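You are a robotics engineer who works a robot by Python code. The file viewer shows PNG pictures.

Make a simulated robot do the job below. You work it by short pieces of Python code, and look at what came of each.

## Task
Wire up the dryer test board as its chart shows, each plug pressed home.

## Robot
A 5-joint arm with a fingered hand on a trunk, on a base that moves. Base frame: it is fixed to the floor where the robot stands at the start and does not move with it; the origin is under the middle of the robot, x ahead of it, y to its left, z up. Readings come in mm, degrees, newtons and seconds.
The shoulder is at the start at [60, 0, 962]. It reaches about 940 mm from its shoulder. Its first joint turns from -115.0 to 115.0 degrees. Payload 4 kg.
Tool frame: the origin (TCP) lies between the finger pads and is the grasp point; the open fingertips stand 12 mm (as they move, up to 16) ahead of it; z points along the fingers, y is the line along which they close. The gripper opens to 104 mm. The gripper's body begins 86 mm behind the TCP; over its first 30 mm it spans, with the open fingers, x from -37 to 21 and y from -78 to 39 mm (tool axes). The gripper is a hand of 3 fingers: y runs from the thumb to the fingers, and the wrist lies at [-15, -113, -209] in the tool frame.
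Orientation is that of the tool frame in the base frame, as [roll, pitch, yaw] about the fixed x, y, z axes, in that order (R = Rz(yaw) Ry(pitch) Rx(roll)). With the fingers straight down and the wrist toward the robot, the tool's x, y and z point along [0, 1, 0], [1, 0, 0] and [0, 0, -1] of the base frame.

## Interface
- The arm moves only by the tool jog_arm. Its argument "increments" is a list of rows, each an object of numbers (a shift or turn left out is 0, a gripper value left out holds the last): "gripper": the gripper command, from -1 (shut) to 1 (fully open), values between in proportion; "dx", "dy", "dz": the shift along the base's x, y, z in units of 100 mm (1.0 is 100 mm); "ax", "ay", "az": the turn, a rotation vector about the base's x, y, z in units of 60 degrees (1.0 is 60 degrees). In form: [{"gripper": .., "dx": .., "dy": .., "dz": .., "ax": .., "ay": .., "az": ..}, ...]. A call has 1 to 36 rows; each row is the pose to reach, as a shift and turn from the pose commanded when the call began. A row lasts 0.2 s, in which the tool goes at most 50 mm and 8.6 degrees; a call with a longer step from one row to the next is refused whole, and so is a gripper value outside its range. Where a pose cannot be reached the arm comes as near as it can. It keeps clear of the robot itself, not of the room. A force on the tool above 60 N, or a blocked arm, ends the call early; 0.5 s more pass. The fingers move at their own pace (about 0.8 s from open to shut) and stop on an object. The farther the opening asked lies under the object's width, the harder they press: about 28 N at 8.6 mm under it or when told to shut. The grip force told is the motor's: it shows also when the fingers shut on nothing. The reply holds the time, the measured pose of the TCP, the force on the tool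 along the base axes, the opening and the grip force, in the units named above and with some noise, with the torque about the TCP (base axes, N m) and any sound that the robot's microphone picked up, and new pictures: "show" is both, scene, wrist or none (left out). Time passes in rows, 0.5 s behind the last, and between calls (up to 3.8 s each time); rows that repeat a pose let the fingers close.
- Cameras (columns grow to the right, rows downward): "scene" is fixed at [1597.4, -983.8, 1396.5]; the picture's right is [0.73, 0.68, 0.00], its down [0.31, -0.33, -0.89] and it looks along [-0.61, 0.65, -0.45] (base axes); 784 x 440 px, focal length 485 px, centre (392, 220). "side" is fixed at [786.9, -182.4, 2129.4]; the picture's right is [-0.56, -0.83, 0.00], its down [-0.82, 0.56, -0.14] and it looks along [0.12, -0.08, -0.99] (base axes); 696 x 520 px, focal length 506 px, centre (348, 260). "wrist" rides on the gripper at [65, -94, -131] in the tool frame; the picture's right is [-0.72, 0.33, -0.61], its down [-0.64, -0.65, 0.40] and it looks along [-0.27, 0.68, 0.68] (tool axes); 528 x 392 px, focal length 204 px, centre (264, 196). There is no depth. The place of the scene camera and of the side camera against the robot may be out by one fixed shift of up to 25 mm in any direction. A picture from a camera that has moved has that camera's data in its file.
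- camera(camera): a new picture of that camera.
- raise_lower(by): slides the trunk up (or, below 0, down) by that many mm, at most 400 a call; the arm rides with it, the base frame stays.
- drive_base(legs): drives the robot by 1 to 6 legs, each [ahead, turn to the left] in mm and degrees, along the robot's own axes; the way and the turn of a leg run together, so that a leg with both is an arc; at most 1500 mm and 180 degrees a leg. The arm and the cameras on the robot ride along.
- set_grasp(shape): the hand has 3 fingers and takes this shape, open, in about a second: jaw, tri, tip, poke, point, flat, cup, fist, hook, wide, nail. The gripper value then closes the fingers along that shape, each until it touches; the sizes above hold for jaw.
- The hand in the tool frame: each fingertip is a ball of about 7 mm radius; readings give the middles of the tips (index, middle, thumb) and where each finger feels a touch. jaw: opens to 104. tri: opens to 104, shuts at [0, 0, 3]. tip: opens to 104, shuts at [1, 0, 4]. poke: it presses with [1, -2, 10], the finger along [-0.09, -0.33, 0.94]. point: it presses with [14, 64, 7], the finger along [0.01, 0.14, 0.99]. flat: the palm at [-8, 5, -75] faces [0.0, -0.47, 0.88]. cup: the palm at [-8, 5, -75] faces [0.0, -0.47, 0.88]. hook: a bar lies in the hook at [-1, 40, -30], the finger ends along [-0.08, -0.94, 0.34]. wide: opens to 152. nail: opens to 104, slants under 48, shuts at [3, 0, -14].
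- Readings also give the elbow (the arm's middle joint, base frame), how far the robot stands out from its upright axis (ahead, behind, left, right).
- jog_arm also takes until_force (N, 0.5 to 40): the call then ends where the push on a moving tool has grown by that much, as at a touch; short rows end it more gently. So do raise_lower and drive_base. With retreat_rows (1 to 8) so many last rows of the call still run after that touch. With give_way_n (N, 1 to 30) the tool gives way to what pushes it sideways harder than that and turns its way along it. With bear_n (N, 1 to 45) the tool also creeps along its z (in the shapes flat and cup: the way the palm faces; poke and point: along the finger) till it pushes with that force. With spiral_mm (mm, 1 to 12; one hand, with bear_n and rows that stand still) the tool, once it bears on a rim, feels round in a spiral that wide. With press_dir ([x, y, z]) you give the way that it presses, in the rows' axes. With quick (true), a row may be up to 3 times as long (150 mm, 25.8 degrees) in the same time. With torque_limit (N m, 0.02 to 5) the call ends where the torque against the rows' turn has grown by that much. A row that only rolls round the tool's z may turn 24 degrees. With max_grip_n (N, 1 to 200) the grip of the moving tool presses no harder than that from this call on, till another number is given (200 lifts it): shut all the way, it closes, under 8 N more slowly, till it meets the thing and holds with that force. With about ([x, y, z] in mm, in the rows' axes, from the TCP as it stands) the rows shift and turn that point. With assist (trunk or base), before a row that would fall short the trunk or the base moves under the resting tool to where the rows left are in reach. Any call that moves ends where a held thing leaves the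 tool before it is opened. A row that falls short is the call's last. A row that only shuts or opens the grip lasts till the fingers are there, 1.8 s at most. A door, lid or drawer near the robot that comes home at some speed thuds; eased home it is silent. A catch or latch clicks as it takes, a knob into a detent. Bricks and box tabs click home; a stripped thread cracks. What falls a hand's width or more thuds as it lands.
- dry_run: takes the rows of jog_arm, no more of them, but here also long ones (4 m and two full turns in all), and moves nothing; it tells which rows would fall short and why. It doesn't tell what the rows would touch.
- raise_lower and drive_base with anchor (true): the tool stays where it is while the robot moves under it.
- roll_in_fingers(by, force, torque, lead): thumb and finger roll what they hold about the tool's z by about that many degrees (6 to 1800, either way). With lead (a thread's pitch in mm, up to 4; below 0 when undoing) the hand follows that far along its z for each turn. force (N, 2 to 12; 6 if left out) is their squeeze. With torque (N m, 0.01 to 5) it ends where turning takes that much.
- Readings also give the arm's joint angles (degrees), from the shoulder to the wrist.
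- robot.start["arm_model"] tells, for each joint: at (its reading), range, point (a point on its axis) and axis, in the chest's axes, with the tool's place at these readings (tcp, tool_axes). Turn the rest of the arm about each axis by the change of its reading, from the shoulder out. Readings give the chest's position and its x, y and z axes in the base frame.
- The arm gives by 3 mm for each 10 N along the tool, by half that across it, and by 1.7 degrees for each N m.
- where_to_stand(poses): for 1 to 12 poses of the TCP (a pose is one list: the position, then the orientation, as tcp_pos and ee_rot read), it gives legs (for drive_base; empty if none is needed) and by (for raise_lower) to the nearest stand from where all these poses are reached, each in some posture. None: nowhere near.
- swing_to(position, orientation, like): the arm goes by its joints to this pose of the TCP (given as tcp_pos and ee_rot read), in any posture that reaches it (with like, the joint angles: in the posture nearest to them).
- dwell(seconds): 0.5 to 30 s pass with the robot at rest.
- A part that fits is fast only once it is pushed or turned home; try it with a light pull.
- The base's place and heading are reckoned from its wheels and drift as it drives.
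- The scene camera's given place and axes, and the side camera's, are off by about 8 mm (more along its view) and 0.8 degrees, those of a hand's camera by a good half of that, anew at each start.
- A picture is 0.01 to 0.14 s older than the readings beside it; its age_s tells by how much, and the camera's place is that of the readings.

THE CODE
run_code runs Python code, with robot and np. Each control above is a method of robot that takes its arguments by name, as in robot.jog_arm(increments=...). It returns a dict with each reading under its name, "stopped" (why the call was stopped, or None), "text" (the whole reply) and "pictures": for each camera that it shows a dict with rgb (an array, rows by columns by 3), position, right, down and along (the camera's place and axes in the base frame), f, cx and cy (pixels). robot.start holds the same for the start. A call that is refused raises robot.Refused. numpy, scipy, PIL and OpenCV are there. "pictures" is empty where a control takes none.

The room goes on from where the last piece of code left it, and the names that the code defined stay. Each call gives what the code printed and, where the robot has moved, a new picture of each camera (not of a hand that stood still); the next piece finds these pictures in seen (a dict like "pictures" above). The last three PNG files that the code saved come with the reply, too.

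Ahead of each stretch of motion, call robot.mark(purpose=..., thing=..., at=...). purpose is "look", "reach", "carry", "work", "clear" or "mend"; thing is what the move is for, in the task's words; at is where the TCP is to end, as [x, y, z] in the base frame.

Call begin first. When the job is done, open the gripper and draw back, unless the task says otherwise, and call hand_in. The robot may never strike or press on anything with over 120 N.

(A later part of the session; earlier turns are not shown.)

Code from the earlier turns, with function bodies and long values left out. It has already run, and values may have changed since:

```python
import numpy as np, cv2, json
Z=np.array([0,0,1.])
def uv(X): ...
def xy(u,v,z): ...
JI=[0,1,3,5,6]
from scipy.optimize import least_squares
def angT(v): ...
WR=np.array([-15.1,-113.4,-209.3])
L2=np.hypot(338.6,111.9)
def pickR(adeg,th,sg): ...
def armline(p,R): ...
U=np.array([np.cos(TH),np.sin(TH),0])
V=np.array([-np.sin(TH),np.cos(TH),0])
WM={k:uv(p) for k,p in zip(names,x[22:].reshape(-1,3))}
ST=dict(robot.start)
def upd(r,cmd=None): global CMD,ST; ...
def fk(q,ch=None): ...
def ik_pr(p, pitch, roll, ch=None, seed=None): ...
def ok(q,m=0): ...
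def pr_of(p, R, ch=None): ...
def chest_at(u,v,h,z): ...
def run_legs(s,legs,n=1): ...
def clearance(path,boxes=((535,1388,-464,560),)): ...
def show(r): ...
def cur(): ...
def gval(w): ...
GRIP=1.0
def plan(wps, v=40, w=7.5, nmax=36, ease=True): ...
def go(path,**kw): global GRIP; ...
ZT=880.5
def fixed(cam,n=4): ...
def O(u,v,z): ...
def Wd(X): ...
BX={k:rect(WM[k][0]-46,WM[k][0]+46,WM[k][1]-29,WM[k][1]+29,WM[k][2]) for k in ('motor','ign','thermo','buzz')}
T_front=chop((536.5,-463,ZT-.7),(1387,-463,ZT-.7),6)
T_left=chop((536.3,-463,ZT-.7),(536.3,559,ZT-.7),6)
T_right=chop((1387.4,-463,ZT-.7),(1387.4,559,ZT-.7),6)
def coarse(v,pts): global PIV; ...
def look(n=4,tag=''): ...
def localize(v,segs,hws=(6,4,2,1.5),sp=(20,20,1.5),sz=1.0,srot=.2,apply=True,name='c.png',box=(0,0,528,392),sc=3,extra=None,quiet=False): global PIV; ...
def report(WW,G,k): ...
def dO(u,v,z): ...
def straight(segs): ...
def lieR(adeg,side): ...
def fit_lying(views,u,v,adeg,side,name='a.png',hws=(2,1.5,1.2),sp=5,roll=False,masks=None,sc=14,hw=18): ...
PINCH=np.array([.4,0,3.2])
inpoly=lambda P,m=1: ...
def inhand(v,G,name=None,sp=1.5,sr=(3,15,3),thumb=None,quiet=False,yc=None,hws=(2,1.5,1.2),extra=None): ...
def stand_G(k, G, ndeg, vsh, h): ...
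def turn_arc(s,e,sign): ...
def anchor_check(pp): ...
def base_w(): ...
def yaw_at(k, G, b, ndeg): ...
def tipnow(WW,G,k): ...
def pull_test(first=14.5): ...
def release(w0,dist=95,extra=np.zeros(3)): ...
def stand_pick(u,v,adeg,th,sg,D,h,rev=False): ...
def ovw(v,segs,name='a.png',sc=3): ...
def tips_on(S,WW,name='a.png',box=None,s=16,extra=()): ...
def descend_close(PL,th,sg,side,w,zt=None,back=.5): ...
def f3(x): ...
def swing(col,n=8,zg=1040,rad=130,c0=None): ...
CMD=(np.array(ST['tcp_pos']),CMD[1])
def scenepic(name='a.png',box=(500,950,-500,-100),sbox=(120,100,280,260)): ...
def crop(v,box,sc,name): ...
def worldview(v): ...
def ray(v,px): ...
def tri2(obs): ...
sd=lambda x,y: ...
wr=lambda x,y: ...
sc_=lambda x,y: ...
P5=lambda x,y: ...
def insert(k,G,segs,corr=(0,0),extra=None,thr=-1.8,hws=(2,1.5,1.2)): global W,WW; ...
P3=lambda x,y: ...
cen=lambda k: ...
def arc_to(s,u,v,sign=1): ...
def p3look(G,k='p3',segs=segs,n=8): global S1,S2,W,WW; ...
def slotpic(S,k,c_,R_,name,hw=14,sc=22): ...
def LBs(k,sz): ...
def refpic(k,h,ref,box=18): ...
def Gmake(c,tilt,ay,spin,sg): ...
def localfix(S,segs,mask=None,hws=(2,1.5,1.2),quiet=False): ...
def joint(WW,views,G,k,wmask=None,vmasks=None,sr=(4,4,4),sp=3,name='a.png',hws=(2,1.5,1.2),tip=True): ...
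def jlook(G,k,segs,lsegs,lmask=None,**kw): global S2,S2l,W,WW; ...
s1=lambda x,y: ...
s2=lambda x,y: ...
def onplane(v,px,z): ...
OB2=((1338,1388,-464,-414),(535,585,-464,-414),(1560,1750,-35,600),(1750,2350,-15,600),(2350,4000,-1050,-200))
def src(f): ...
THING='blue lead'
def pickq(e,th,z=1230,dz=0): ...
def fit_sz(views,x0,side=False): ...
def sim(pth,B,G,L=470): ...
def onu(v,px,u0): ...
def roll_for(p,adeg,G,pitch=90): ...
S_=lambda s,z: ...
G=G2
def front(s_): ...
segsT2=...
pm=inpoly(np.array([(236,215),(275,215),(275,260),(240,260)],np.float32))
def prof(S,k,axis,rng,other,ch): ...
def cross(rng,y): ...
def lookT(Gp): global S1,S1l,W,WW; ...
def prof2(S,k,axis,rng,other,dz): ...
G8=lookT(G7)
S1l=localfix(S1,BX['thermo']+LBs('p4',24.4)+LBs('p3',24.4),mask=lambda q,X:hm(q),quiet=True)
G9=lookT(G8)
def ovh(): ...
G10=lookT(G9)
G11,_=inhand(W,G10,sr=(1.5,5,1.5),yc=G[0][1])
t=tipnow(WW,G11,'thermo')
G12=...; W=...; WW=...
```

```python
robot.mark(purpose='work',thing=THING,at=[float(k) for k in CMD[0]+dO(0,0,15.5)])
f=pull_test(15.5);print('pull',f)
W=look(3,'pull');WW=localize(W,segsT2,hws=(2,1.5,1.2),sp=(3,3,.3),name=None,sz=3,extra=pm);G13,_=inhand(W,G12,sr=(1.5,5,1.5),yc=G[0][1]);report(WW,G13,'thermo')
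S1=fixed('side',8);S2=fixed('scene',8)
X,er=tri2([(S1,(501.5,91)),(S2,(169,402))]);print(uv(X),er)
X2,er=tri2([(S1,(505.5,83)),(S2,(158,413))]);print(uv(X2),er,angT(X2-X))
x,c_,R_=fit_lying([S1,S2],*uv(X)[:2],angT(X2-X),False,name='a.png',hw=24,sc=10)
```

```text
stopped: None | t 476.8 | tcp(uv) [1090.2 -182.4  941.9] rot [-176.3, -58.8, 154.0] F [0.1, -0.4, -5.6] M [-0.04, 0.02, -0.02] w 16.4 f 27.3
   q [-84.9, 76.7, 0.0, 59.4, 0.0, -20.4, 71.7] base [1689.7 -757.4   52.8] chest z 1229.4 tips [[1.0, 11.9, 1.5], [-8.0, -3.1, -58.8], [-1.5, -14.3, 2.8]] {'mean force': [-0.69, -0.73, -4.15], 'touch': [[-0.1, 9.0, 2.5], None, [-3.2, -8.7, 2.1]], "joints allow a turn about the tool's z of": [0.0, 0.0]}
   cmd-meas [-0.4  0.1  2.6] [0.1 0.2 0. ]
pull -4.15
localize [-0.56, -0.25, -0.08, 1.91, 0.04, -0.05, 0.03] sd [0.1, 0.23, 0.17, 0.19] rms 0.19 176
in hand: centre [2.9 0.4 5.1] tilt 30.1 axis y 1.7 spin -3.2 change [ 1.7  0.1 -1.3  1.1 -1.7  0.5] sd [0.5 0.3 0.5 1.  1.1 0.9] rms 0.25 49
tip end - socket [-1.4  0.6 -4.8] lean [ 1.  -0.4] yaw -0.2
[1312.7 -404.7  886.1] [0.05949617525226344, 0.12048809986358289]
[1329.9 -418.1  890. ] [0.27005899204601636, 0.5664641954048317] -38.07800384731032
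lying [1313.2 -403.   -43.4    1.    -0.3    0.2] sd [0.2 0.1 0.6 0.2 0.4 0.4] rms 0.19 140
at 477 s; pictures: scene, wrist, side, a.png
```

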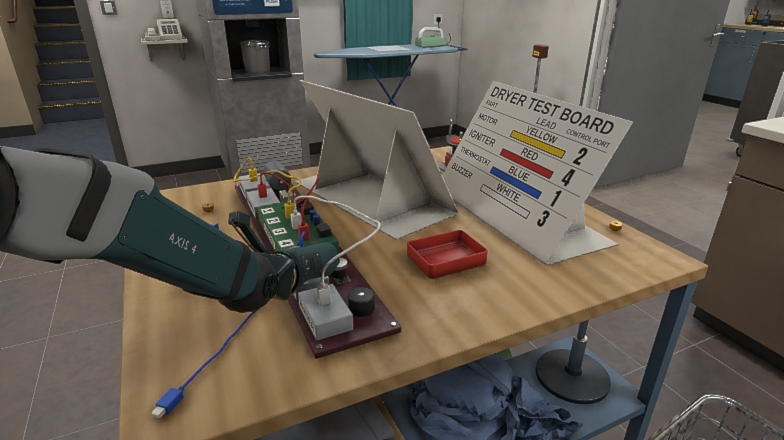

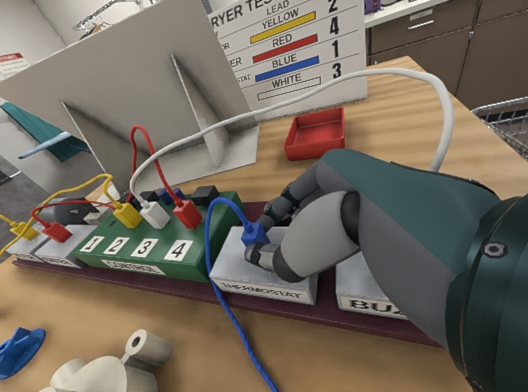

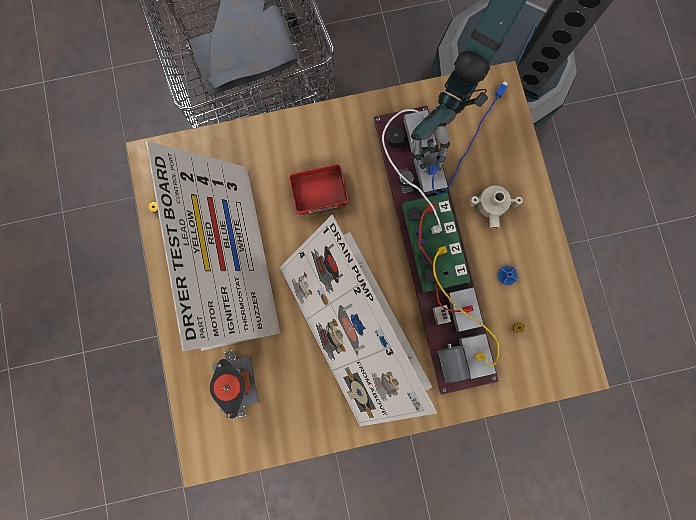

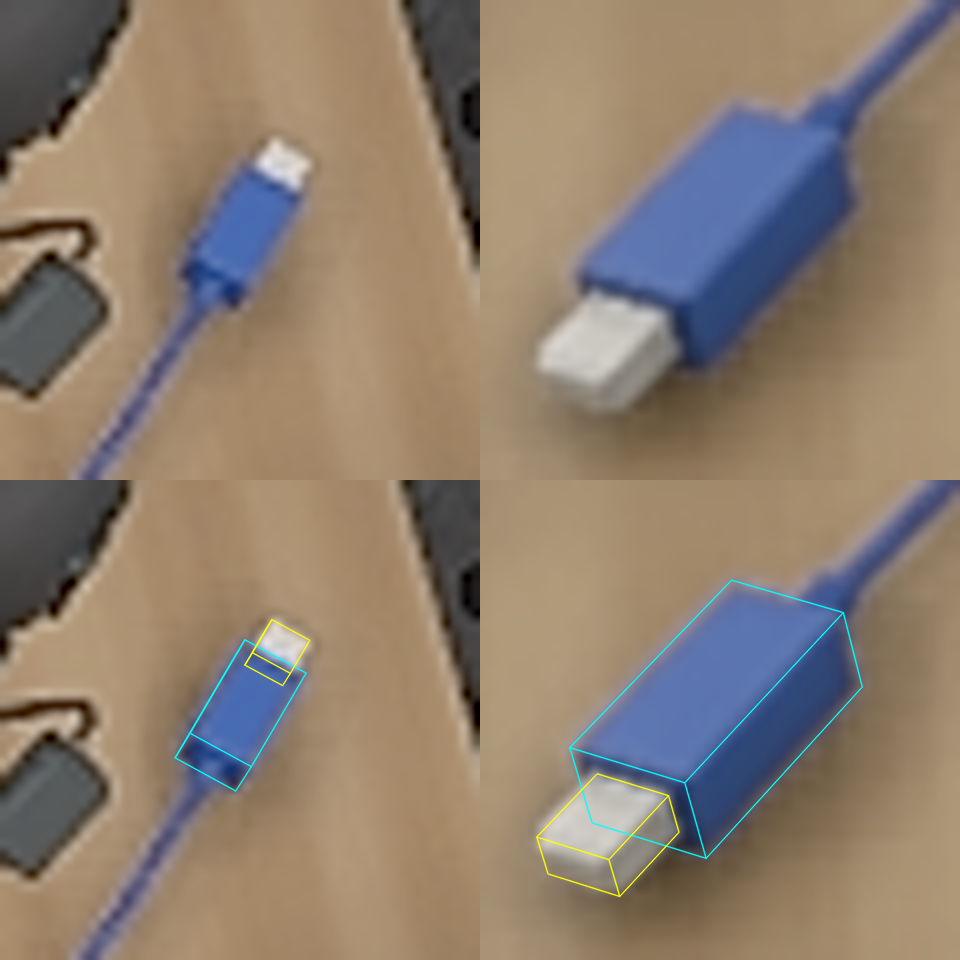

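```python
PB2=x.copy();b0=base_w();print(b0)
TH_=47
for D in (560,590,620):
    s_=stand_pick(*PB2[:3],TH_,-1,D,25,rev=True);ch=chest_at(*s_,1230);R=pickR(PB2[2],TH_,-1);p=xy(PB2[0],PB2[1],ZT+8.3)-R@PINCH;pi,ro,er=pr_of(p,R,ch)
    l=turn_arc(b0,s_,-1);pp=run_legs(b0,l,30)
    print(D,s_.round(),round(pi),round(ro),er.round(1),ik_pr(p,pi,ro,ch)[JI].round(),ik_pr(p+60*Z,pi,ro,ch)[JI].round(),np.round(l).tolist(),clearance(pp,OB2).round(),'wrist',uv(p+R@WR).round(),'cam',uv(p+R@np.array([65,-94,-131.])).round())
for tl in (42,45,47):
    Gt=Gmake((-2,0.5,5),tl,0,0,-1)
    for vs in (-740,-770):
        sL,D=stand_G('p1',Gt,0,vs,-28);print(tl,vs,sL.round(),round(D))
for h in (15,25,35):
    s_=stand_pick(*PB2[:3],TH_,-1,580,h,rev=True)
    for tgt in [(330,-735),(310,-750)]:
        l=arc_to(s_,*tgt,-1);pp=run_legs(s_,l,30);Rr=l[0][0]/np.radians(l[0][1]);cen_=s_[:2]+Rr*np.array([-np.sin(np.radians(h)),np.cos(np.radians(h))])
        print(h,s_.round(),np.round(l).tolist(),pp[-1].round(),'centre',cen_.round(),'minv',pp[:,1].min().round(),clearance(pp,OB2).round())
```

```text
[1718.6 -760.9   51. ]
560 [1226. -794.   25.] 147 -119 [ 0.  -0.2  0.3] [ -66.   72.   74.   91. -119.] [ -66.   64.   80.   93. -119.] [[0.0, -68.0], [-506.0, 42.0]] -11.0 wrist [1270. -207. 1022.] cam [1338. -298. 1028.]
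590 [1226. -824.   25.] 147 -119 [ 0.  -0.2  0.3] [ -66.   76.   64.   96. -119.] [ -66.   68.   71.   99. -119.] [[0.0, -61.0], [-505.0, 35.0]] -22.0 wrist [1270. -207. 1022.] cam [1338. -298. 1028.]
620 [1226. -854.   25.] 147 -119 [ 0.  -0.2  0.3] [ -66.   82.   52.  103. -119.] [ -66.   73.   60.  104. -119.] [[0.0, -55.0], [-506.0, 29.0]] -5.0 wrist [1270. -207. 1022.] cam [1338. -298. 1028.]
42 -740 [ 202. -712.  -28.] 681
42 -770 [ 172. -742.  -28.] 724
45 -740 [ 233. -712.  -28.] 665
45 -770 [ 205. -742.  -28.] 706
47 -740 [ 255. -712.  -28.] 654
47 -770 [ 228. -742.  -28.] 695
15 [1222. -804.   15.] [[-912.0, -39.0]] [ 330. -735.  -24.] centre [874. 496.] minv -850.0 6.0
15 [1222. -804.   15.] [[-930.0, -37.0]] [ 310. -750.  -22.] centre [847. 596.] minv -853.0 20.0
25 [1226. -814.   25.] [[-942.0, -60.0]] [ 330. -735.  -35.] centre [846.   1.] minv -898.0 14.0
25 [1226. -814.   25.] [[-958.0, -58.0]] [ 310. -750.  -33.] centre [825.  45.] minv -902.0 36.0
35 [1231. -823.   35.] [[-986.0, -81.0]] [ 330. -735.  -46.] centre [ 832. -253.] minv -949.0 10.0
35 [1231. -823.   35.] [[-1001.0, -79.0]] [ 310. -750.  -44.] centre [ 815. -228.] minv -954.0 38.0
at 477 s; pictures: none, as the robot has not moved
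```

```python
TH_=46
def yaw_at(s_,G,k='p1',z=1230):
    ch=chest_at(*s_,z);Rp=[np.stack([-Z,wv,np.cross(-Z,wv)],1)@G[1].T for wv in (V,-V)];R=max(Rp,key=lambda R:R[:,2]@U);p=xy(WM[k][0],WM[k][1],WM[k][2]+15)-R@G[0]
    a,b,er=pr_of(p,R,ch);q=ik_pr(p,a,b,ch);return er.round(1),None if q is None else q[JI].round()
def two_arcs(s,e,L1):
    f=lambda x:run_legs(s,[(L1,x[0]),(x[1],e[2]-s[2]-x[0])])[-1][:2]-e[:2]
    x=least_squares(f,[-50,-400]).x;return [[float(L1),float(x[0])],[float(x[1]),float(e[2]-s[2]-x[0])]]
for h in (25,30,35):
  for D in (620,635):
    s_=stand_pick(*PB2[:3],TH_,-1,D,h,rev=True);ch=chest_at(*s_,1230);R=pickR(PB2[2],TH_,-1);p=xy(PB2[0],PB2[1],ZT+8.3)-R@PINCH;pi,ro,er=pr_of(p,R,ch)
    print(h,D,s_.round(),ik_pr(p,pi,ro,ch)[JI].round(),ik_pr(p+60*Z,pi,ro,ch)[JI].round())
    for L1 in (-150,-220,-300):
        l=two_arcs(b0,s_,L1);print('     ',np.round(l).tolist(),clearance(run_legs(b0,l,30),OB2).round())
    for tgt in [(280,-715),(300,-740)]:
        l=arc_to(s_,*tgt,-1);pp=run_legs(s_,l,40);Rr=l[0][0]/np.radians(l[0][1]);cen_=s_[:2]+Rr*np.array([-np.sin(np.radians(h)),np.cos(np.radians(h))])
        print('   ->',np.round(l).tolist(),pp[-1].round(),'centre',cen_.round(),clearance(pp,OB2).round(),yaw_at(pp[-1],Gmake((-2,.5,5),44,0,0,-1)))
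```

```text
25 620 [1223. -855.   25.] [ -66.   81.   53.  102. -120.] [ -66.   72.   60.  104. -120.]
      [[-150.0, -62.0], [-370.0, 36.0]] 9.0
      [[-220.0, -65.0], [-305.0, 39.0]] 17.0
      [[-300.0, -69.0], [-231.0, 43.0]] 29.0
   -> [[-1010.0, -67.0]] [ 280. -715.  -42.] centre [858. -72.] 31.0 (array([1. , 1.2, 2.2]), None)
   -> [[-981.0, -64.0]] [ 300. -740.  -39.] centre [853. -63.] 37.0 (array([1.6, 2. , 3.6]), None)
Traceback (most recent call last):
  File "code188", line 11, in <module>
    print(h,D,s_.round(),ik_pr(p,pi,ro,ch)[JI].round(),ik_pr(p+60*Z,pi,ro,ch)[JI].round())
                         ~~~~~~~~~~~~~~~~~^^^^
TypeError: 'NoneType' object is not subscriptable
at 477 s; pictures: none, as the robot has not moved
```

```python
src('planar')
Gt=Gmake((-2,.5,5),44,0,0,-1)
Rp=[np.stack([-Z,wv,np.cross(-Z,wv)],1)@Gt[1].T for wv in (V,-V)];R=max(Rp,key=lambda R:R[:,2]@U);p=xy(WM['p1'][0],WM['p1'][1],WM['p1'][2]+15)-R@Gt[0]
print('tcp',uv(p),'wrist',uv(p+R@WR),'cam',uv(p+R@np.array([65,-94,-131.])),angT(armline(p,R)[1]))
for s_ in [(280,-715,-42),(300,-715,-42),(310,-730,-42),(330,-750,-42),(290,-690,-42),(250,-660,-42),(270,-670,-60),(400,-795,152),(300,-690,-20),(300,-700,0)]:
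    print(s_,clearance([s_],OB2).round(),[yaw_at(s_,Gt,z=z) for z in (1230,1130)])
```

```text
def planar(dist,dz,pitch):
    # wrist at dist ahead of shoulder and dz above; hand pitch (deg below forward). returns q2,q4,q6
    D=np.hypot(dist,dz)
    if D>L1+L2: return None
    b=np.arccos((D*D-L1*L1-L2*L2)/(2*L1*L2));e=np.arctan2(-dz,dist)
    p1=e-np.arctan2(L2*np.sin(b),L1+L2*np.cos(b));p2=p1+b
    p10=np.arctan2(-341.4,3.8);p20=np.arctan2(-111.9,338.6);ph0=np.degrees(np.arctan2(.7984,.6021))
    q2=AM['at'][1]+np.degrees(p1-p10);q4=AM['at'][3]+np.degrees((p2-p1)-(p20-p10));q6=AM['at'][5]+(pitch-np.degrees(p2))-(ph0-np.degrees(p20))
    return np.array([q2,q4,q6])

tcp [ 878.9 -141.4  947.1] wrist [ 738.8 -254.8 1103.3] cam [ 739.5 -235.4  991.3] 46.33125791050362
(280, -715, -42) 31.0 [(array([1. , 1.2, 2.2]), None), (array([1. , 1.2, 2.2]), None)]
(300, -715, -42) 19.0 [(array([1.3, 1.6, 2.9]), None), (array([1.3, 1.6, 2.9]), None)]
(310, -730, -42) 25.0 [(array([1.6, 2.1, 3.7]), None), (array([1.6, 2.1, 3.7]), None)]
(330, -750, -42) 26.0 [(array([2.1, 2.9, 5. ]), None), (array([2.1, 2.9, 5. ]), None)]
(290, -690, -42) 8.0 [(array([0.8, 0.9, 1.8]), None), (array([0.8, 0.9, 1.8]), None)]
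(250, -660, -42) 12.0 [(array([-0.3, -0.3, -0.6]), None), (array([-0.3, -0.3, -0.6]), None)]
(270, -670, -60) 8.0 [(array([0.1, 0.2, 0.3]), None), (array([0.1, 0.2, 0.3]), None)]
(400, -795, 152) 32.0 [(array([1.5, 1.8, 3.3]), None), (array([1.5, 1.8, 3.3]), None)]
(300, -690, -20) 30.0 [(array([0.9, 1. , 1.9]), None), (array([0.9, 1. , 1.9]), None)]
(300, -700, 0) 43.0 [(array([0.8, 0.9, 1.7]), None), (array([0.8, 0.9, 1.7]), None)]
at 477 s; pictures: none, as the robot has not moved
```

```python
L1=float(np.hypot(341.4,3.8));print(L1,L2)
p0,pi0,ro0=cur();q_=ik_pr(p0,pi0,ro0);print(q_[JI],ST['joint angles'],np.linalg.norm(fk(q_)[0]-p0))
for s_ in [(280,-715,-42),(300,-740,-39),(400,-795,152),(300,-700,0)]:
    print(s_,clearance([s_],OB2).round(),yaw_at(s_,Gt))
for h in (25,30,35):
  for D in (620,640):
    s_=stand_pick(*PB2[:3],TH_,-1,D,h,rev=True);ch=chest_at(*s_,1230);R=pickR(PB2[2],TH_,-1);p=xy(PB2[0],PB2[1],ZT+8.3)-R@PINCH;pi,ro,er=pr_of(p,R,ch)
    print(h,D,s_.round(),ik_pr(p,pi,ro,ch)[JI].round(),ik_pr(p+60*Z,pi,ro,ch)[JI].round())
    for la in (-220,-300,-360):
        l=two_arcs(b0,s_,la);print('     ',np.round(l).tolist(),clearance(run_legs(b0,l,30),OB2).round())
    for tgt in [(275,-715),(290,-735)]:
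        l=arc_to(s_,*tgt,-1);pp=run_legs(s_,l,40);Rr=l[0][0]/np.radians(l[0][1]);cen_=s_[:2]+Rr*np.array([-np.sin(np.radians(h)),np.cos(np.radians(h))])
        print('   ->',np.round(l).tolist(),pp[-1].round(),'centre',cen_.round(),clearance(pp,OB2).round(),yaw_at(pp[-1],Gt))
```

```text
341.4211475582612 356.6112308943733
[-85.   76.5  59.6 -20.6  71.7] [-84.9, 76.7, 0.0, 59.4, 0.0, -20.4, 71.7] 1.1542912368477345
(280, -715, -42) 31.0 (array([1. , 1.2, 2.2]), array([-92.,  75.,  50.,  -2., -58.]))
(300, -740, -39) 37.0 (array([1.6, 2. , 3.6]), array([-91.,  76.,  48.,  -1., -57.]))
(400, -795, 152) 32.0 (array([1.5, 1.8, 3.3]), array([101.,  74.,  53.,  -3., -57.]))
(300, -700, 0) 43.0 (array([0.8, 0.9, 1.7]), array([-49.,  64.,  75., -15., -58.]))
25 620 [1223. -855.   25.] [ -66.   81.   53.  102. -120.] [ -66.   72.   60.  104. -120.]
      [[-220.0, -65.0], [-305.0, 39.0]] 17.0
      [[-300.0, -69.0], [-231.0, 43.0]] 29.0
      [[-360.0, -72.0], [-175.0, 46.0]] 36.0
   -> [[-1015.0, -67.0]] [ 275. -715.  -42.] centre [855. -67.] 34.0 (array([0.9, 1.1, 2. ]), array([-91.,  76.,  48.,  -1., -58.]))
   -> [[-993.0, -65.0]] [ 290. -735.  -40.] centre [851. -59.] 39.0 (array([1.4, 1.7, 3.1]), array([-91.,  77.,  47.,   0., -57.]))
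25 640 [1223. -875.   25.] [ -66.   86.   43.  108. -120.] [ -66.   76.   51.  108. -120.]
      [[-220.0, -61.0], [-307.0, 35.0]] 33.0
      [[-300.0, -64.0], [-232.0, 38.0]] 46.0
      [[-360.0, -67.0], [-176.0, 41.0]] 54.0
   -> [[-1023.0, -69.0]] [ 275. -715.  -44.] centre [ 865. -108.] 35.0 (array([0.9, 1.1, 2. ]), array([-93.,  77.,  47.,  -0., -58.]))
   -> [[-1000.0, -67.0]] [ 290. -735.  -42.] centre [ 862. -102.] 39.0 (array([1.4, 1.7, 3.1]), array([-93.,  78.,  45.,   1., -57.]))
30 620 [1225. -860.   30.] [ -61.   81.   53.  102. -120.] [ -61.   72.   60.  104. -120.]
      [[-220.0, -67.0], [-306.0, 46.0]] 13.0
      [[-300.0, -70.0], [-231.0, 49.0]] 26.0
      [[-360.0, -72.0], [-174.0, 51.0]] 35.0
   -> [[-1038.0, -77.0]] [ 275. -715.  -47.] centre [ 841. -194.] 36.0 (array([0.9, 1.1, 2. ]), array([-97.,  78.,  45.,   1., -58.]))
   -> [[-1015.0, -75.0]] [ 290. -735.  -45.] centre [ 839. -191.] 39.0 (array([1.4, 1.7, 3.1]), array([-96.,  79.,  43.,   2., -57.]))
30 640 [1225. -880.   30.] [ -61.   86.   43.  108. -120.] [ -61.   76.   51.  108. -120.]
      [[-220.0, -62.0], [-307.0, 41.0]] 29.0
      [[-300.0, -66.0], [-231.0, 45.0]] 42.0
      [[-360.0, -68.0], [-175.0, 47.0]] 52.0
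   -> [[-1047.0, -80.0]] [ 275. -715.  -50.] centre [ 849. -228.] 35.0 (array([0.9, 1.1, 2. ]), array([-99.,  78.,  44.,   1., -58.]))
   -> [[-1023.0, -78.0]] [ 290. -735.  -48.] centre [ 848. -226.] 39.0 (array([1.4, 1.7, 3.1]), array([-98.,  79.,  42.,   3., -57.]))
35 620 [1228. -864.   35.] [ -56.   81.   53.  102. -120.] [ -56.   72.   60.  104. -120.]
      [[-220.0, -69.0], [-306.0, 53.0]] 8.0
      [[-300.0, -71.0], [-230.0, 55.0]] 22.0
      [[-360.0, -73.0], [-173.0, 57.0]] 33.0
   -> [[-1066.0, -88.0]] [ 275. -715.  -53.] centre [ 829. -295.] 34.0 (array([0.9, 1. , 1.9]), array([-102.,   79.,   42.,    3.,  -58.]))
   -> [[-1041.0, -86.0]] [ 290. -735.  -51.] centre [ 829. -294.] 36.0 (array([1.4, 1.7, 3.1]), array([-102.,   80.,   40.,    4.,  -57.]))
35 640 [1228. -884.   35.] [ -56.   86.   43.  108. -120.] [ -56.   76.   51.  108. -120.]
      [[-220.0, -64.0], [-307.0, 48.0]] 23.0
      [[-300.0, -67.0], [-231.0, 51.0]] 39.0
      [[-360.0, -68.0], [-174.0, 52.0]] 50.0
   -> [[-1076.0, -90.0]] [ 275. -715.  -55.] centre [ 836. -324.] 32.0 (array([0.9, 1. , 1.9]), array([-104.,   80.,   40.,    3.,  -58.]))
   -> [[-1051.0, -88.0]] [ 290. -735.  -53.] centre [ 836. -325.] 33.0 (array([1.4, 1.7, 3. ]), array([-104.,   81.,   38.,    5.,  -57.]))
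at 477 s; pictures: none, as the robot has not moved
```

```python
SB=stand_pick(*PB2[:3],TH_,-1,632,28,rev=True);lgB=two_arcs(b0,SB,-340);ppB=run_legs(b0,lgB,30);print(SB,lgB,clearance(ppB,OB2))
zt=CMD[1][:,2];d=dO(0,0,-2.3)
rel=straight([(d,3,gval(17)),(d,3,gval(28)),(d,3,gval(31)),(d-20*zt+3*Z,10)])
CMD0,GRIP0=CMD,GRIP;CMD=(rel[-1][0],rel[-1][1]);GRIP=rel[-1][2]
p0,pi0,ro0=cur();tr=O(1300,-365,1075)
rest=plan([(O(1178,-182,1000),pi0+8,ro0-4),(O(1215,-240,1070),55,35),(O(1265,-315,1085),78,-20,gval(33)),(tr,90,-70,gval(33))],v=35,w=8.2)
CMD,GRIP=CMD0,GRIP0
for p,R,g,q in (rel+rest)[3::2]+rest[-1:]:
    print(Wd(p).round(),'idx',Wd(p+R@np.array([0,40,-50.])).round(),'wrist',Wd(p+R@WR).round(),'cam',Wd(p+R@np.array([65,-94,-131.])).round(),q[JI].round(),ok(q))
print(len(rel+rest))
w=Wd(rest[-1][0]+rest[-1][1]@WR)
for u,v,h in ppB[::10].tolist()+[ppB[-1]]:
    sh=np.array([u,v])+60*np.array([np.cos(np.radians(h)),np.sin(np.radians(h))]);dd=w[:2]-sh;print(round(np.hypot(*dd)),round(np.degrees(np.arctan2(dd[1],dd[0]))),round(np.degrees(np.arctan2(dd[1],dd[0]))-h))
```

```text
[1224.4 -870.2   28. ] [[-340.0, -68.55759986679651], [-193.56916038748676, 45.54788242182206]] 42.9714314134788
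[1142. -168.  948.] idx [1188. -130.  972.] wrist [1322. -290. 1046.] cam [1216. -263. 1074.] [-85.  75.  62. -21.  72.] True
[1154. -168.  956.] idx [1199. -131.  981.] wrist [1333. -292. 1055.] cam [1226. -264. 1082.] [-84.  73.  66. -23.  72.] True
[1177. -181.  999.] idx [1219. -141. 1027.] wrist [1343. -295. 1127.] cam [1234. -268. 1138.] [-84.  62.  74. -13.  68.] True
[1195. -206. 1039.] idx [1223. -161. 1075.] wrist [1340. -297. 1205.] cam [1228. -285. 1190.] [-84.  53.  77.   3.  56.] True
[1207. -227. 1062.] idx [1219. -180. 1103.] wrist [1330. -298. 1255.] cam [1223. -305. 1217.] [-85.  49.  75.  17.  43.] True
[1220. -248. 1073.] idx [1215. -200. 1115.] wrist [1318. -299. 1284.] cam [1223. -326. 1228.] [-86.  48.  72.  28.  30.] True
[1233. -268. 1078.] idx [1211. -223. 1119.] wrist [1306. -301. 1303.] cam [1229. -347. 1233.] [-87.  48.  69.  37.  16.] True
[1246. -287. 1082.] idx [1208. -249. 1118.] wrist [1293. -306. 1315.] cam [1240. -367. 1236.] [-88.  49.  66.  46.   3.] True
[1257. -304. 1085.] idx [1208. -278. 1116.] wrist [1282. -313. 1322.] cam [1254. -385. 1238.] [-89.  49.  64.  52. -11.] True
[1269. -320. 1085.] idx [1211. -307. 1111.] wrist [1272. -324. 1323.] cam [1272. -401. 1239.] [-90.  49.  64.  57. -24.] True
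[1279. -335. 1084.] idx [1219. -337. 1105.] wrist [1265. -338. 1322.] cam [1291. -412. 1239.] [-92.  48.  65.  60. -38.] True
[1289. -349. 1081.] idx [1230. -367. 1099.] wrist [1262. -353. 1318.] cam [1311. -418. 1239.] [-93.  47.  67.  62. -52.] True
[1298. -362. 1076.] idx [1245. -395. 1092.] wrist [1262. -369. 1312.] cam [1330. -420. 1237.] [-94.  46.  71.  63. -66.] True
[1300. -365. 1075.] idx [1249. -401. 1091.] wrist [1262. -373. 1310.] cam [1335. -420. 1236.] [-94.  46.  72.  63. -70.] True
29
602 144 96
603 133 107
580 122 119
534 112 128
490 107 107
467 99 85
469 92 64
at 477 s; pictures: none, as the robot has not moved
```

```python
def j1max(w,pp):
    sh=pp[:,:2]+60*np.stack([np.cos(np.radians(pp[:,2])),np.sin(np.radians(pp[:,2]))],1);dd=w-sh
    return (np.degrees(np.arctan2(dd[:,1],dd[:,0]))-pp[:,2]).max(),np.hypot(*dd.T).min(),np.hypot(*dd.T).max()
for h in (20,24,28):
    s_=stand_pick(*PB2[:3],TH_,-1,635,h,rev=True)
    for la in (-300,-360,-420,-470):
        l=two_arcs(b0,s_,la);pp=run_legs(b0,l,30)
        print(h,np.round(l).tolist(),clearance(pp,OB2).round(),[np.round(j1max(np.array(w_),pp)).tolist() for w_ in [(1330,-300),(1370,-300),(1410,-300)]])
```

```text
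20 [[-300.0, -64.0], [-232.0, 33.0]] 45.0 [[121.0, 537.0, 618.0], [117.0, 537.0, 599.0], [113.0, 539.0, 583.0]]
20 [[-360.0, -68.0], [-176.0, 37.0]] 51.0 [[119.0, 543.0, 620.0], [115.0, 544.0, 602.0], [111.0, 545.0, 589.0]]
20 [[-420.0, -71.0], [-121.0, 40.0]] 58.0 [[117.0, 547.0, 622.0], [113.0, 551.0, 606.0], [109.0, 545.0, 596.0]]
20 [[-470.0, -74.0], [-74.0, 43.0]] 65.0 [[115.0, 548.0, 624.0], [111.0, 553.0, 610.0], [107.0, 545.0, 602.0]]
24 [[-300.0, -65.0], [-232.0, 38.0]] 42.0 [[122.0, 535.0, 618.0], [118.0, 534.0, 598.0], [114.0, 536.0, 583.0]]
24 [[-360.0, -68.0], [-176.0, 41.0]] 50.0 [[119.0, 541.0, 619.0], [115.0, 543.0, 602.0], [111.0, 545.0, 589.0]]
24 [[-420.0, -71.0], [-120.0, 44.0]] 58.0 [[117.0, 546.0, 622.0], [113.0, 550.0, 606.0], [109.0, 545.0, 596.0]]
24 [[-470.0, -74.0], [-73.0, 47.0]] 66.0 [[114.0, 548.0, 624.0], [111.0, 553.0, 610.0], [107.0, 545.0, 603.0]]
28 [[-300.0, -66.0], [-231.0, 43.0]] 39.0 [[123.0, 532.0, 618.0], [119.0, 531.0, 598.0], [115.0, 533.0, 583.0]]
28 [[-360.0, -69.0], [-175.0, 46.0]] 49.0 [[120.0, 539.0, 619.0], [116.0, 541.0, 602.0], [112.0, 544.0, 588.0]]
28 [[-420.0, -71.0], [-119.0, 48.0]] 58.0 [[117.0, 546.0, 622.0], [113.0, 549.0, 606.0], [109.0, 545.0, 596.0]]
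28 [[-470.0, -73.0], [-72.0, 50.0]] 67.0 [[114.0, 548.0, 624.0], [110.0, 553.0, 610.0], [106.0, 545.0, 603.0]]
at 477 s; pictures: none, as the robot has not moved
```

```python
SB=stand_pick(*PB2[:3],TH_,-1,628,26,rev=True);lgB=two_arcs(b0,SB,-460);ppB=run_legs(b0,lgB,30);print(SB,lgB,clearance(ppB,OB2))
CMD0,GRIP0=CMD,GRIP;CMD=(rel[-1][0],rel[-1][1]);GRIP=rel[-1][2]
tr=O(1438,-300,1075)
rest=plan([(O(1178,-182,1000),pi0+8,ro0-4),(O(1240,-225,1068),52,38),(O(1350,-275,1085),76,-20,gval(33)),(tr,90,-78,gval(33))],v=35,w=8.2)
CMD,GRIP=CMD0,GRIP0
w=Wd(rest[-1][0]+rest[-1][1]@WR);print(w,j1max(w[:2],ppB),len(rel+rest),all(ok(k[3]) for k in rel+rest),min(Wd(p+R@np.array([65,-94,-131.]))[2] for p,R,g,q in rest))
if j1max(w[:2],ppB)[0]<110.5 and len(rel+rest)<=36:
    robot.mark(purpose='clear',thing=THING,at=[float(k) for k in tr])
    r=go(rel+rest,until_force=None) if False else go(rel+rest)
    S2=fixed('scene',4);crop(S2,(230,170,400,350),6,'a.png')
    W=look(3,'c1');ovw(W,T_right+T_front+BX['buzz']+BX['thermo'],'b.png')
```

```text
[1223.4 -864.3   26. ] [[-460.0, -74.53387950881184], [-81.78383250346293, 49.52416206383739]] 58.498158937337514
[1399.6 -303.9 1310.4] (np.float64(109.40713298579463), np.float64(547.3103994024128), np.float64(597.248951622688)) 28 True 1101.9956634957798
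stopped: None | t 483.2 | tcp(uv) [1395.3 -305.  1075. ] rot [-143.1, 0.2, -80.1] F [0.3, -0.9, 0.8] M [0.0, 0.01, 0.02] w 32.6 f 0.1
   q [-79.9, 36.2, 0.0, 88.5, 0.0, 55.1, -78.6] base [1690.4 -759.2   52.8] chest z 1229.5 tips [[0.7, 23.2, 3.5], [-9.2, -3.6, -48.0], [-0.3, -24.3, 3.0]] {"joints allow a turn about the tool's z of": [0.0, 0.0]}
   cmd-meas [-0.2 -0.3 -0.9] [-0.1 -0.2 -0.3]
at 483 s; pictures: scene, wrist, side, a.png, b.png
```

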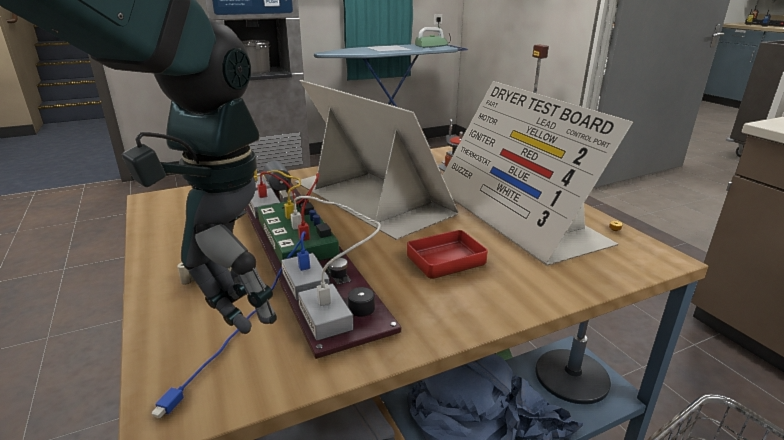

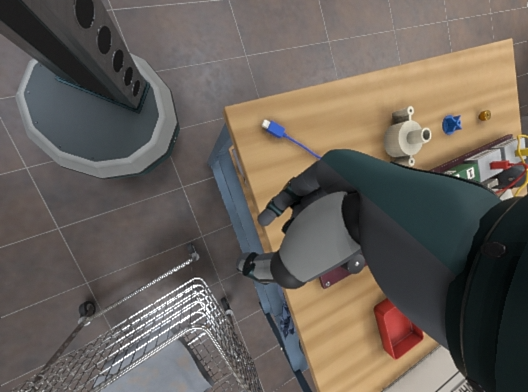

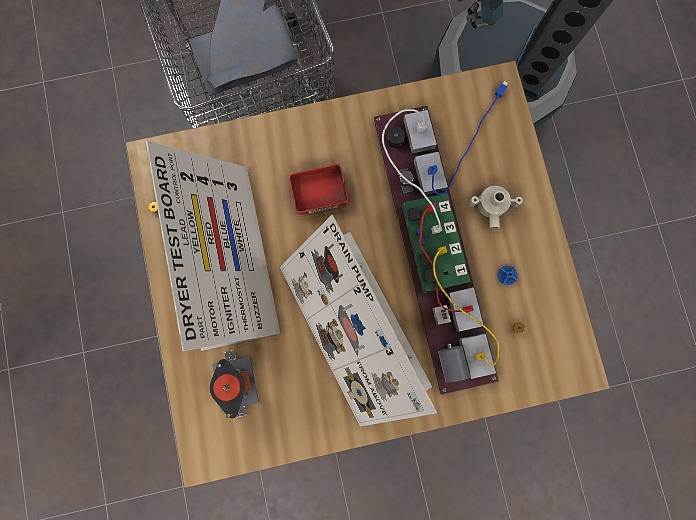

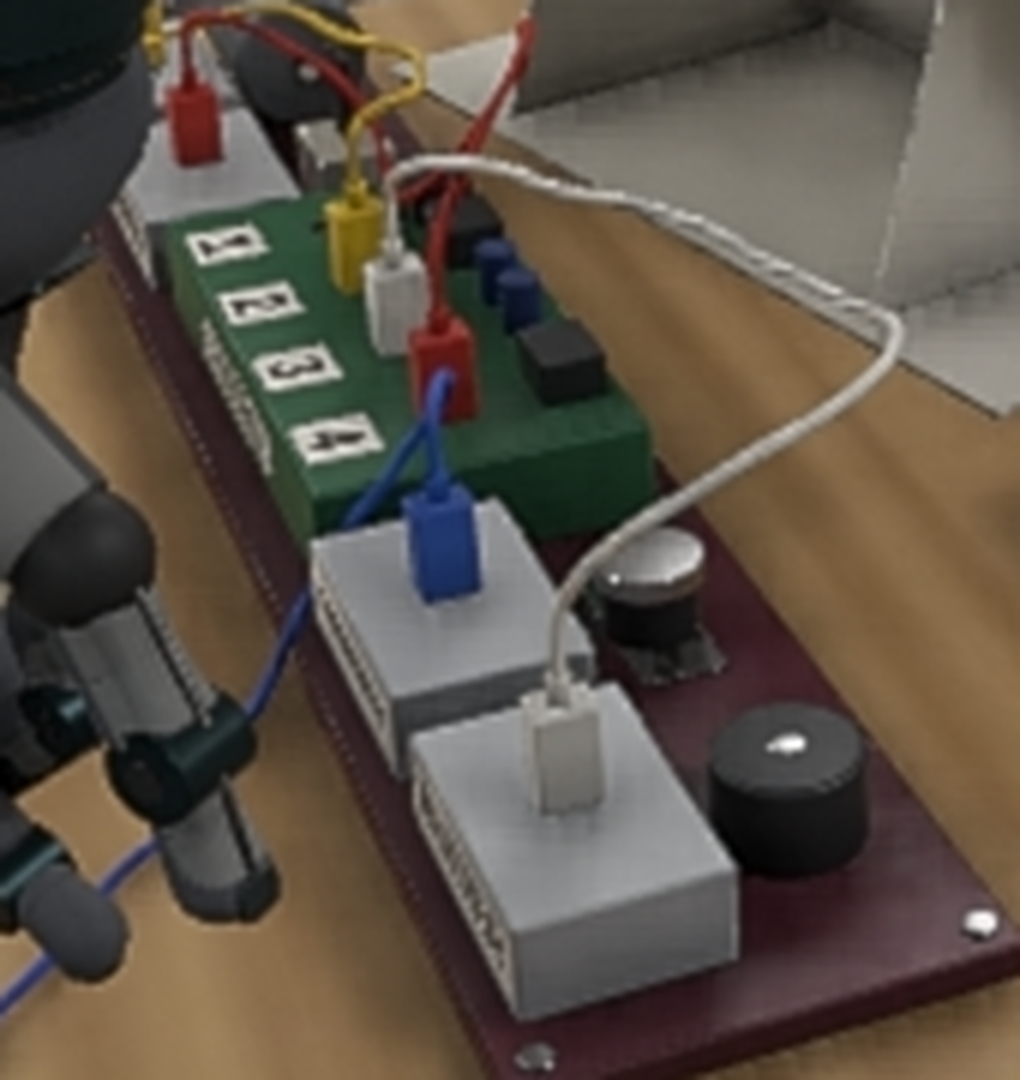

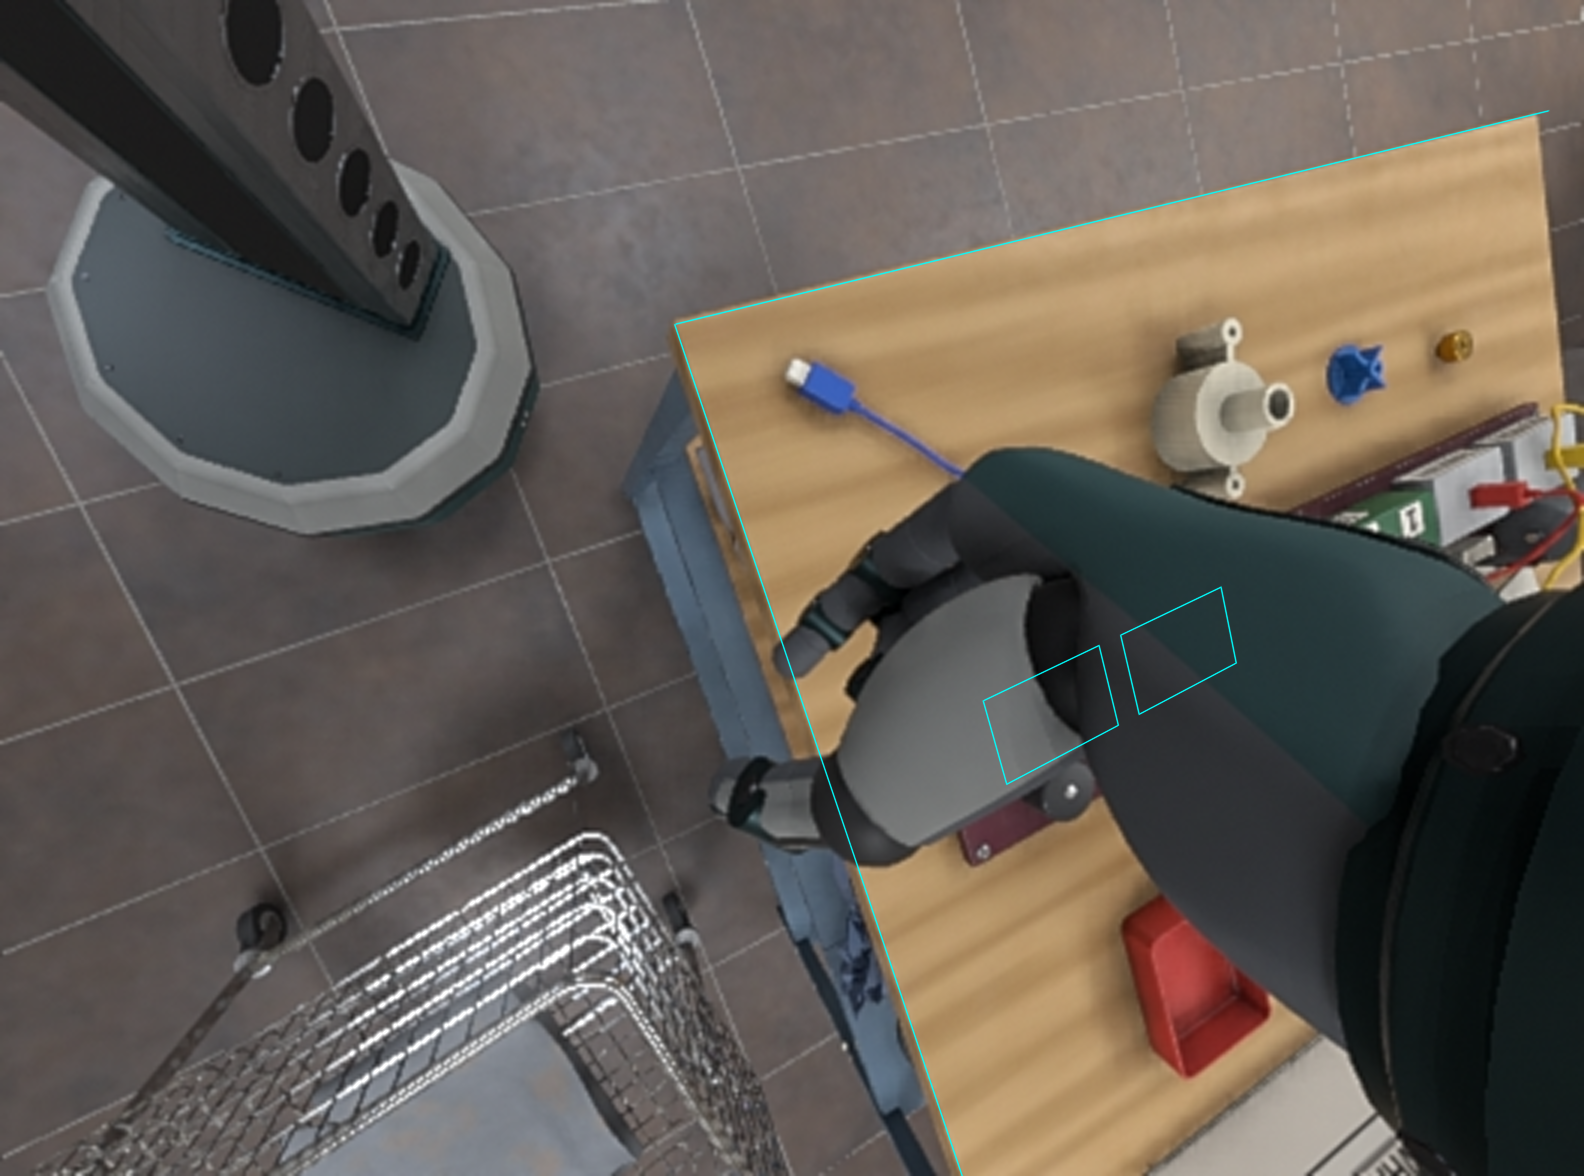

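```python
robot.mark(purpose='reach',thing='blue lead (free plug)',at=[float(k) for k in O(PB2[0],PB2[1],892)])
r=robot.drive_base(legs=lgB,anchor=True);upd(r);show(r);print(base_w(),Wd(CMD[0]),cur()[1:])
W=look(4,'c2');ovw(W,T_right+T_front+T_left[:2],'a.png')
```

```text
stopped: None | t 491.7 | tcp(uv) [1389.7 -310.8 1073.3] rot [-143.1, -0.1, -79.0] F [-0.2, 0.1, -0.3] M [0.01, 0.01, 0.01] w 32.6 f 0.1
   q [-102.0, 45.1, 0.0, 72.8, 0.0, 62.2, -112.3] base [1394.1 -902.2   -2.2] chest z 1230.3 tips [[0.7, 23.2, 3.5], [-9.2, -3.6, -48.0], [-0.3, -24.3, 3.0]] {'cut short': 'leg 1'}
[1418.7 -896.5  356.1] [1432.4 -305.3 1074.2] (np.float64(90.11023653615298), np.float64(-112.31757693453066))
at 492 s; pictures: scene, wrist, side, a.png
```

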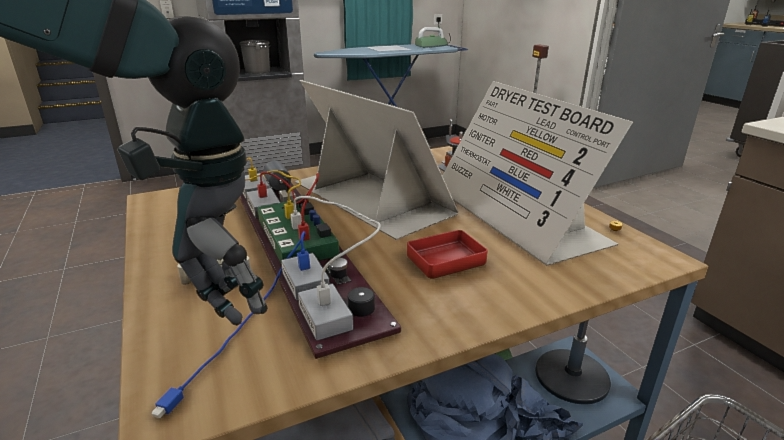

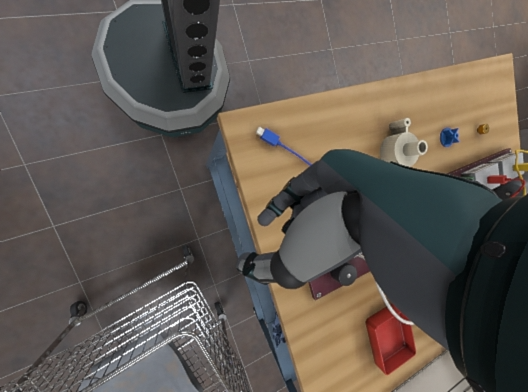

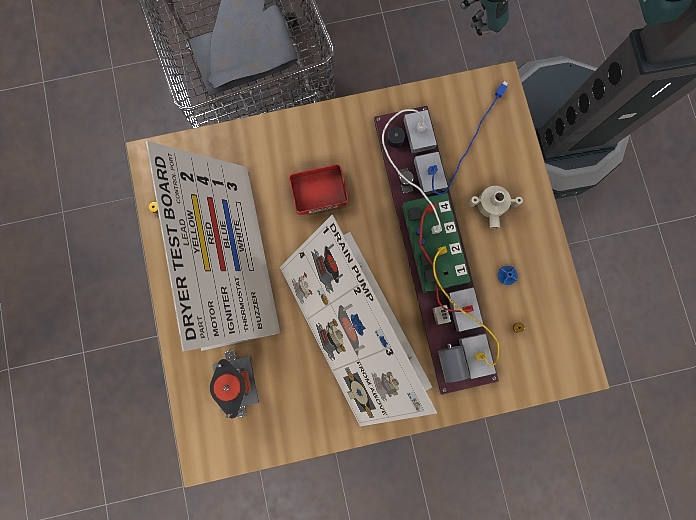

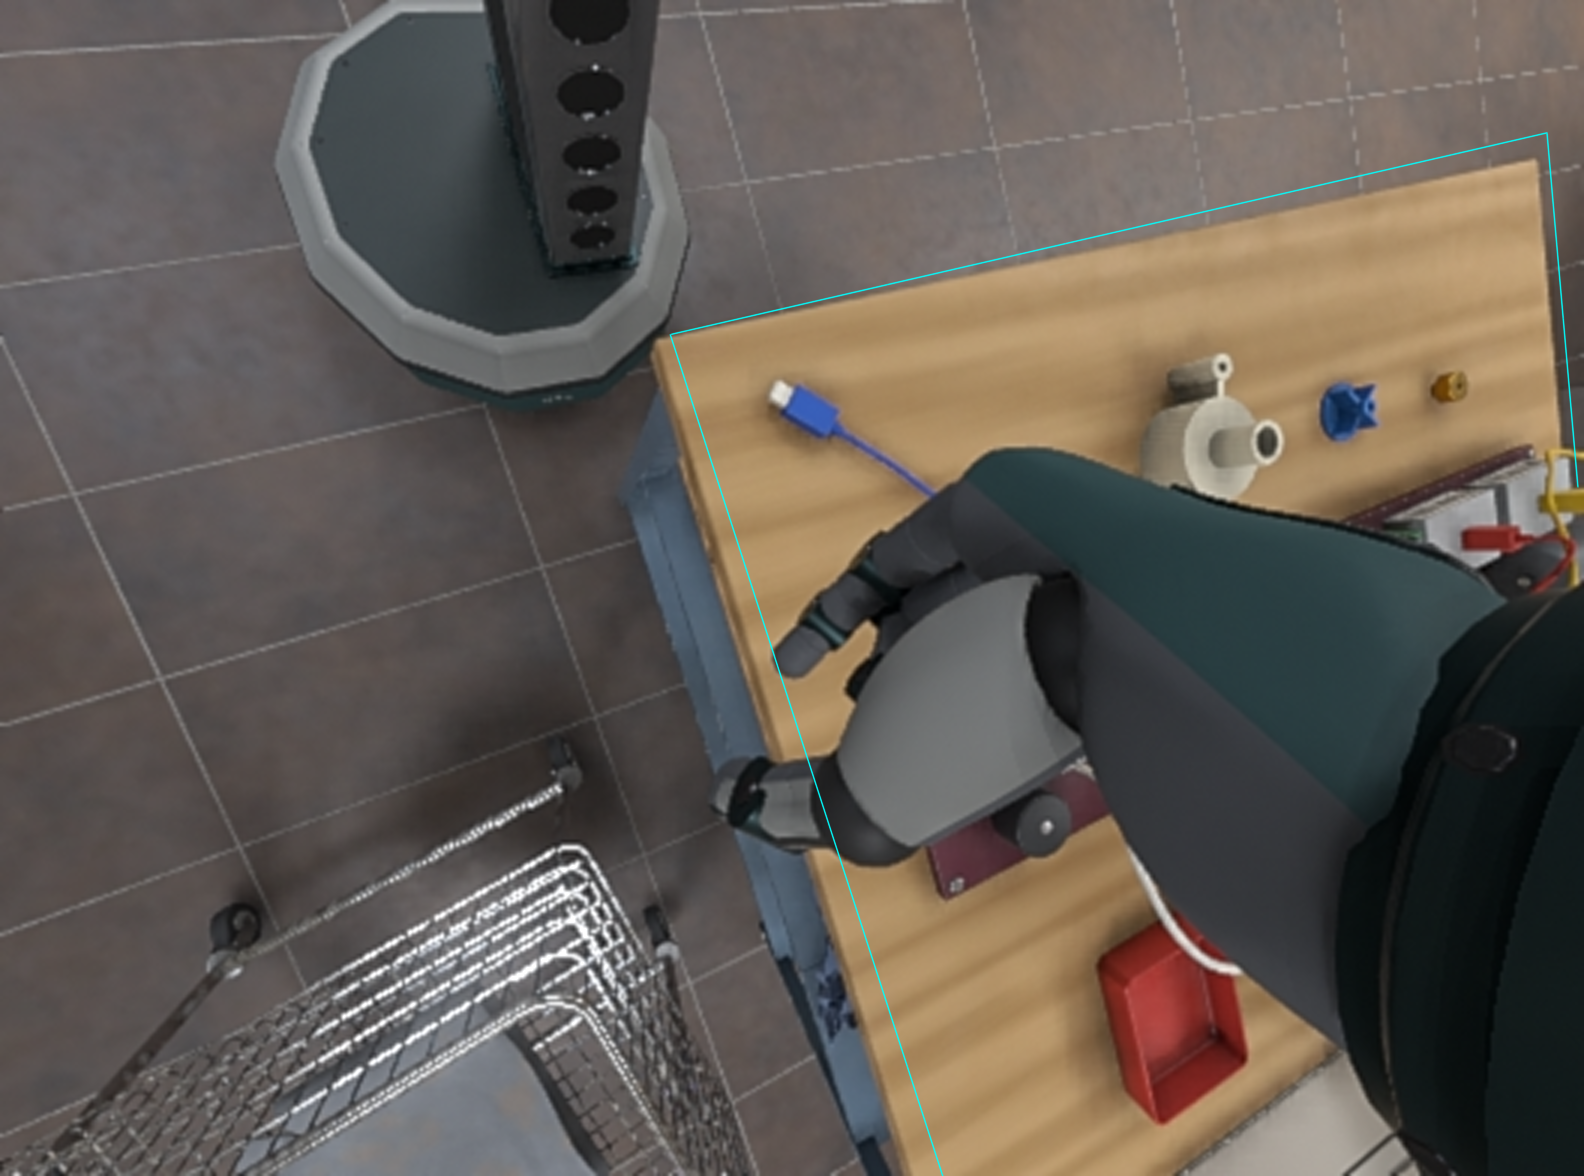

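```python
print(r['text'])
coarse(W,[((1387.4,-463,879.8),P3(657,340)),((536.3,-463,879.8),P3(1535,160)),((PB2[0],PB2[1],890),P3(809,410))])
segsC=T_right+T_front+T_left[:2]
WW=localize(W,segsC,hws=(3,2,1.5,1.2),sp=(6,6,1.5),sz=2,name='c.png');b0=base_w();print(b0,Wd(CMD[0]))
x,c_,R_=fit_lying([WW],*PB2[:3],False,name='a.png')
```

```text
time: 491.7
tcp_pos: [1181.9, -794.3, 1073.3]
ee_rot: [-143.1, -0.1, -79.0]
wrist_force: [-0.2, 0.1, -0.3]
moment: [0.01, 0.01, 0.01]
grip_width: 32.6
finger_force: 0.1
shape: tip
fingertips: [[0.7, 23.2, 3.5], [-9.2, -3.6, -48.0], [-0.3, -24.3, 3.0]]
joint angles: [-102.0, 45.1, 0.0, 72.8, 0.0, 62.2, -112.3]
elbow: [1078.4, -1110.6, 1442.9]
trunk travel left (down, up): [-743.0, 247.0]
robot x, y, heading: [965.1, -1347.6, -23.6]
stands out: [286.0, 286.0, 634.0, 326.0]
chest position: [971.2, -1346.9, 1230.3]
chest axes: [[0.9173, -0.3981, 0.0], [0.3981, 0.9173, -0.0004], [0.0001, 0.0004, 1.0]]
cut short: leg 1
coarse [13.9 -0.9 -1.4] 5.372227665083133
localize [-2.23, 0.33, 0.1, -0.74, -0.16, 0.32, -0.0] sd [0.1, 0.53, 0.2, 1.29] rms 0.14 286
[1420.2 -896.1  357.4] [1420.8 -304.7 1074.2]
lying [1312.  -402.3  -43.7    0.2   -0.5    0.5] sd [0.2 0.2 0.8 0.5 0.5 0.5] rms 0.29 74
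at 492 s; pictures: c.png, a.png
```

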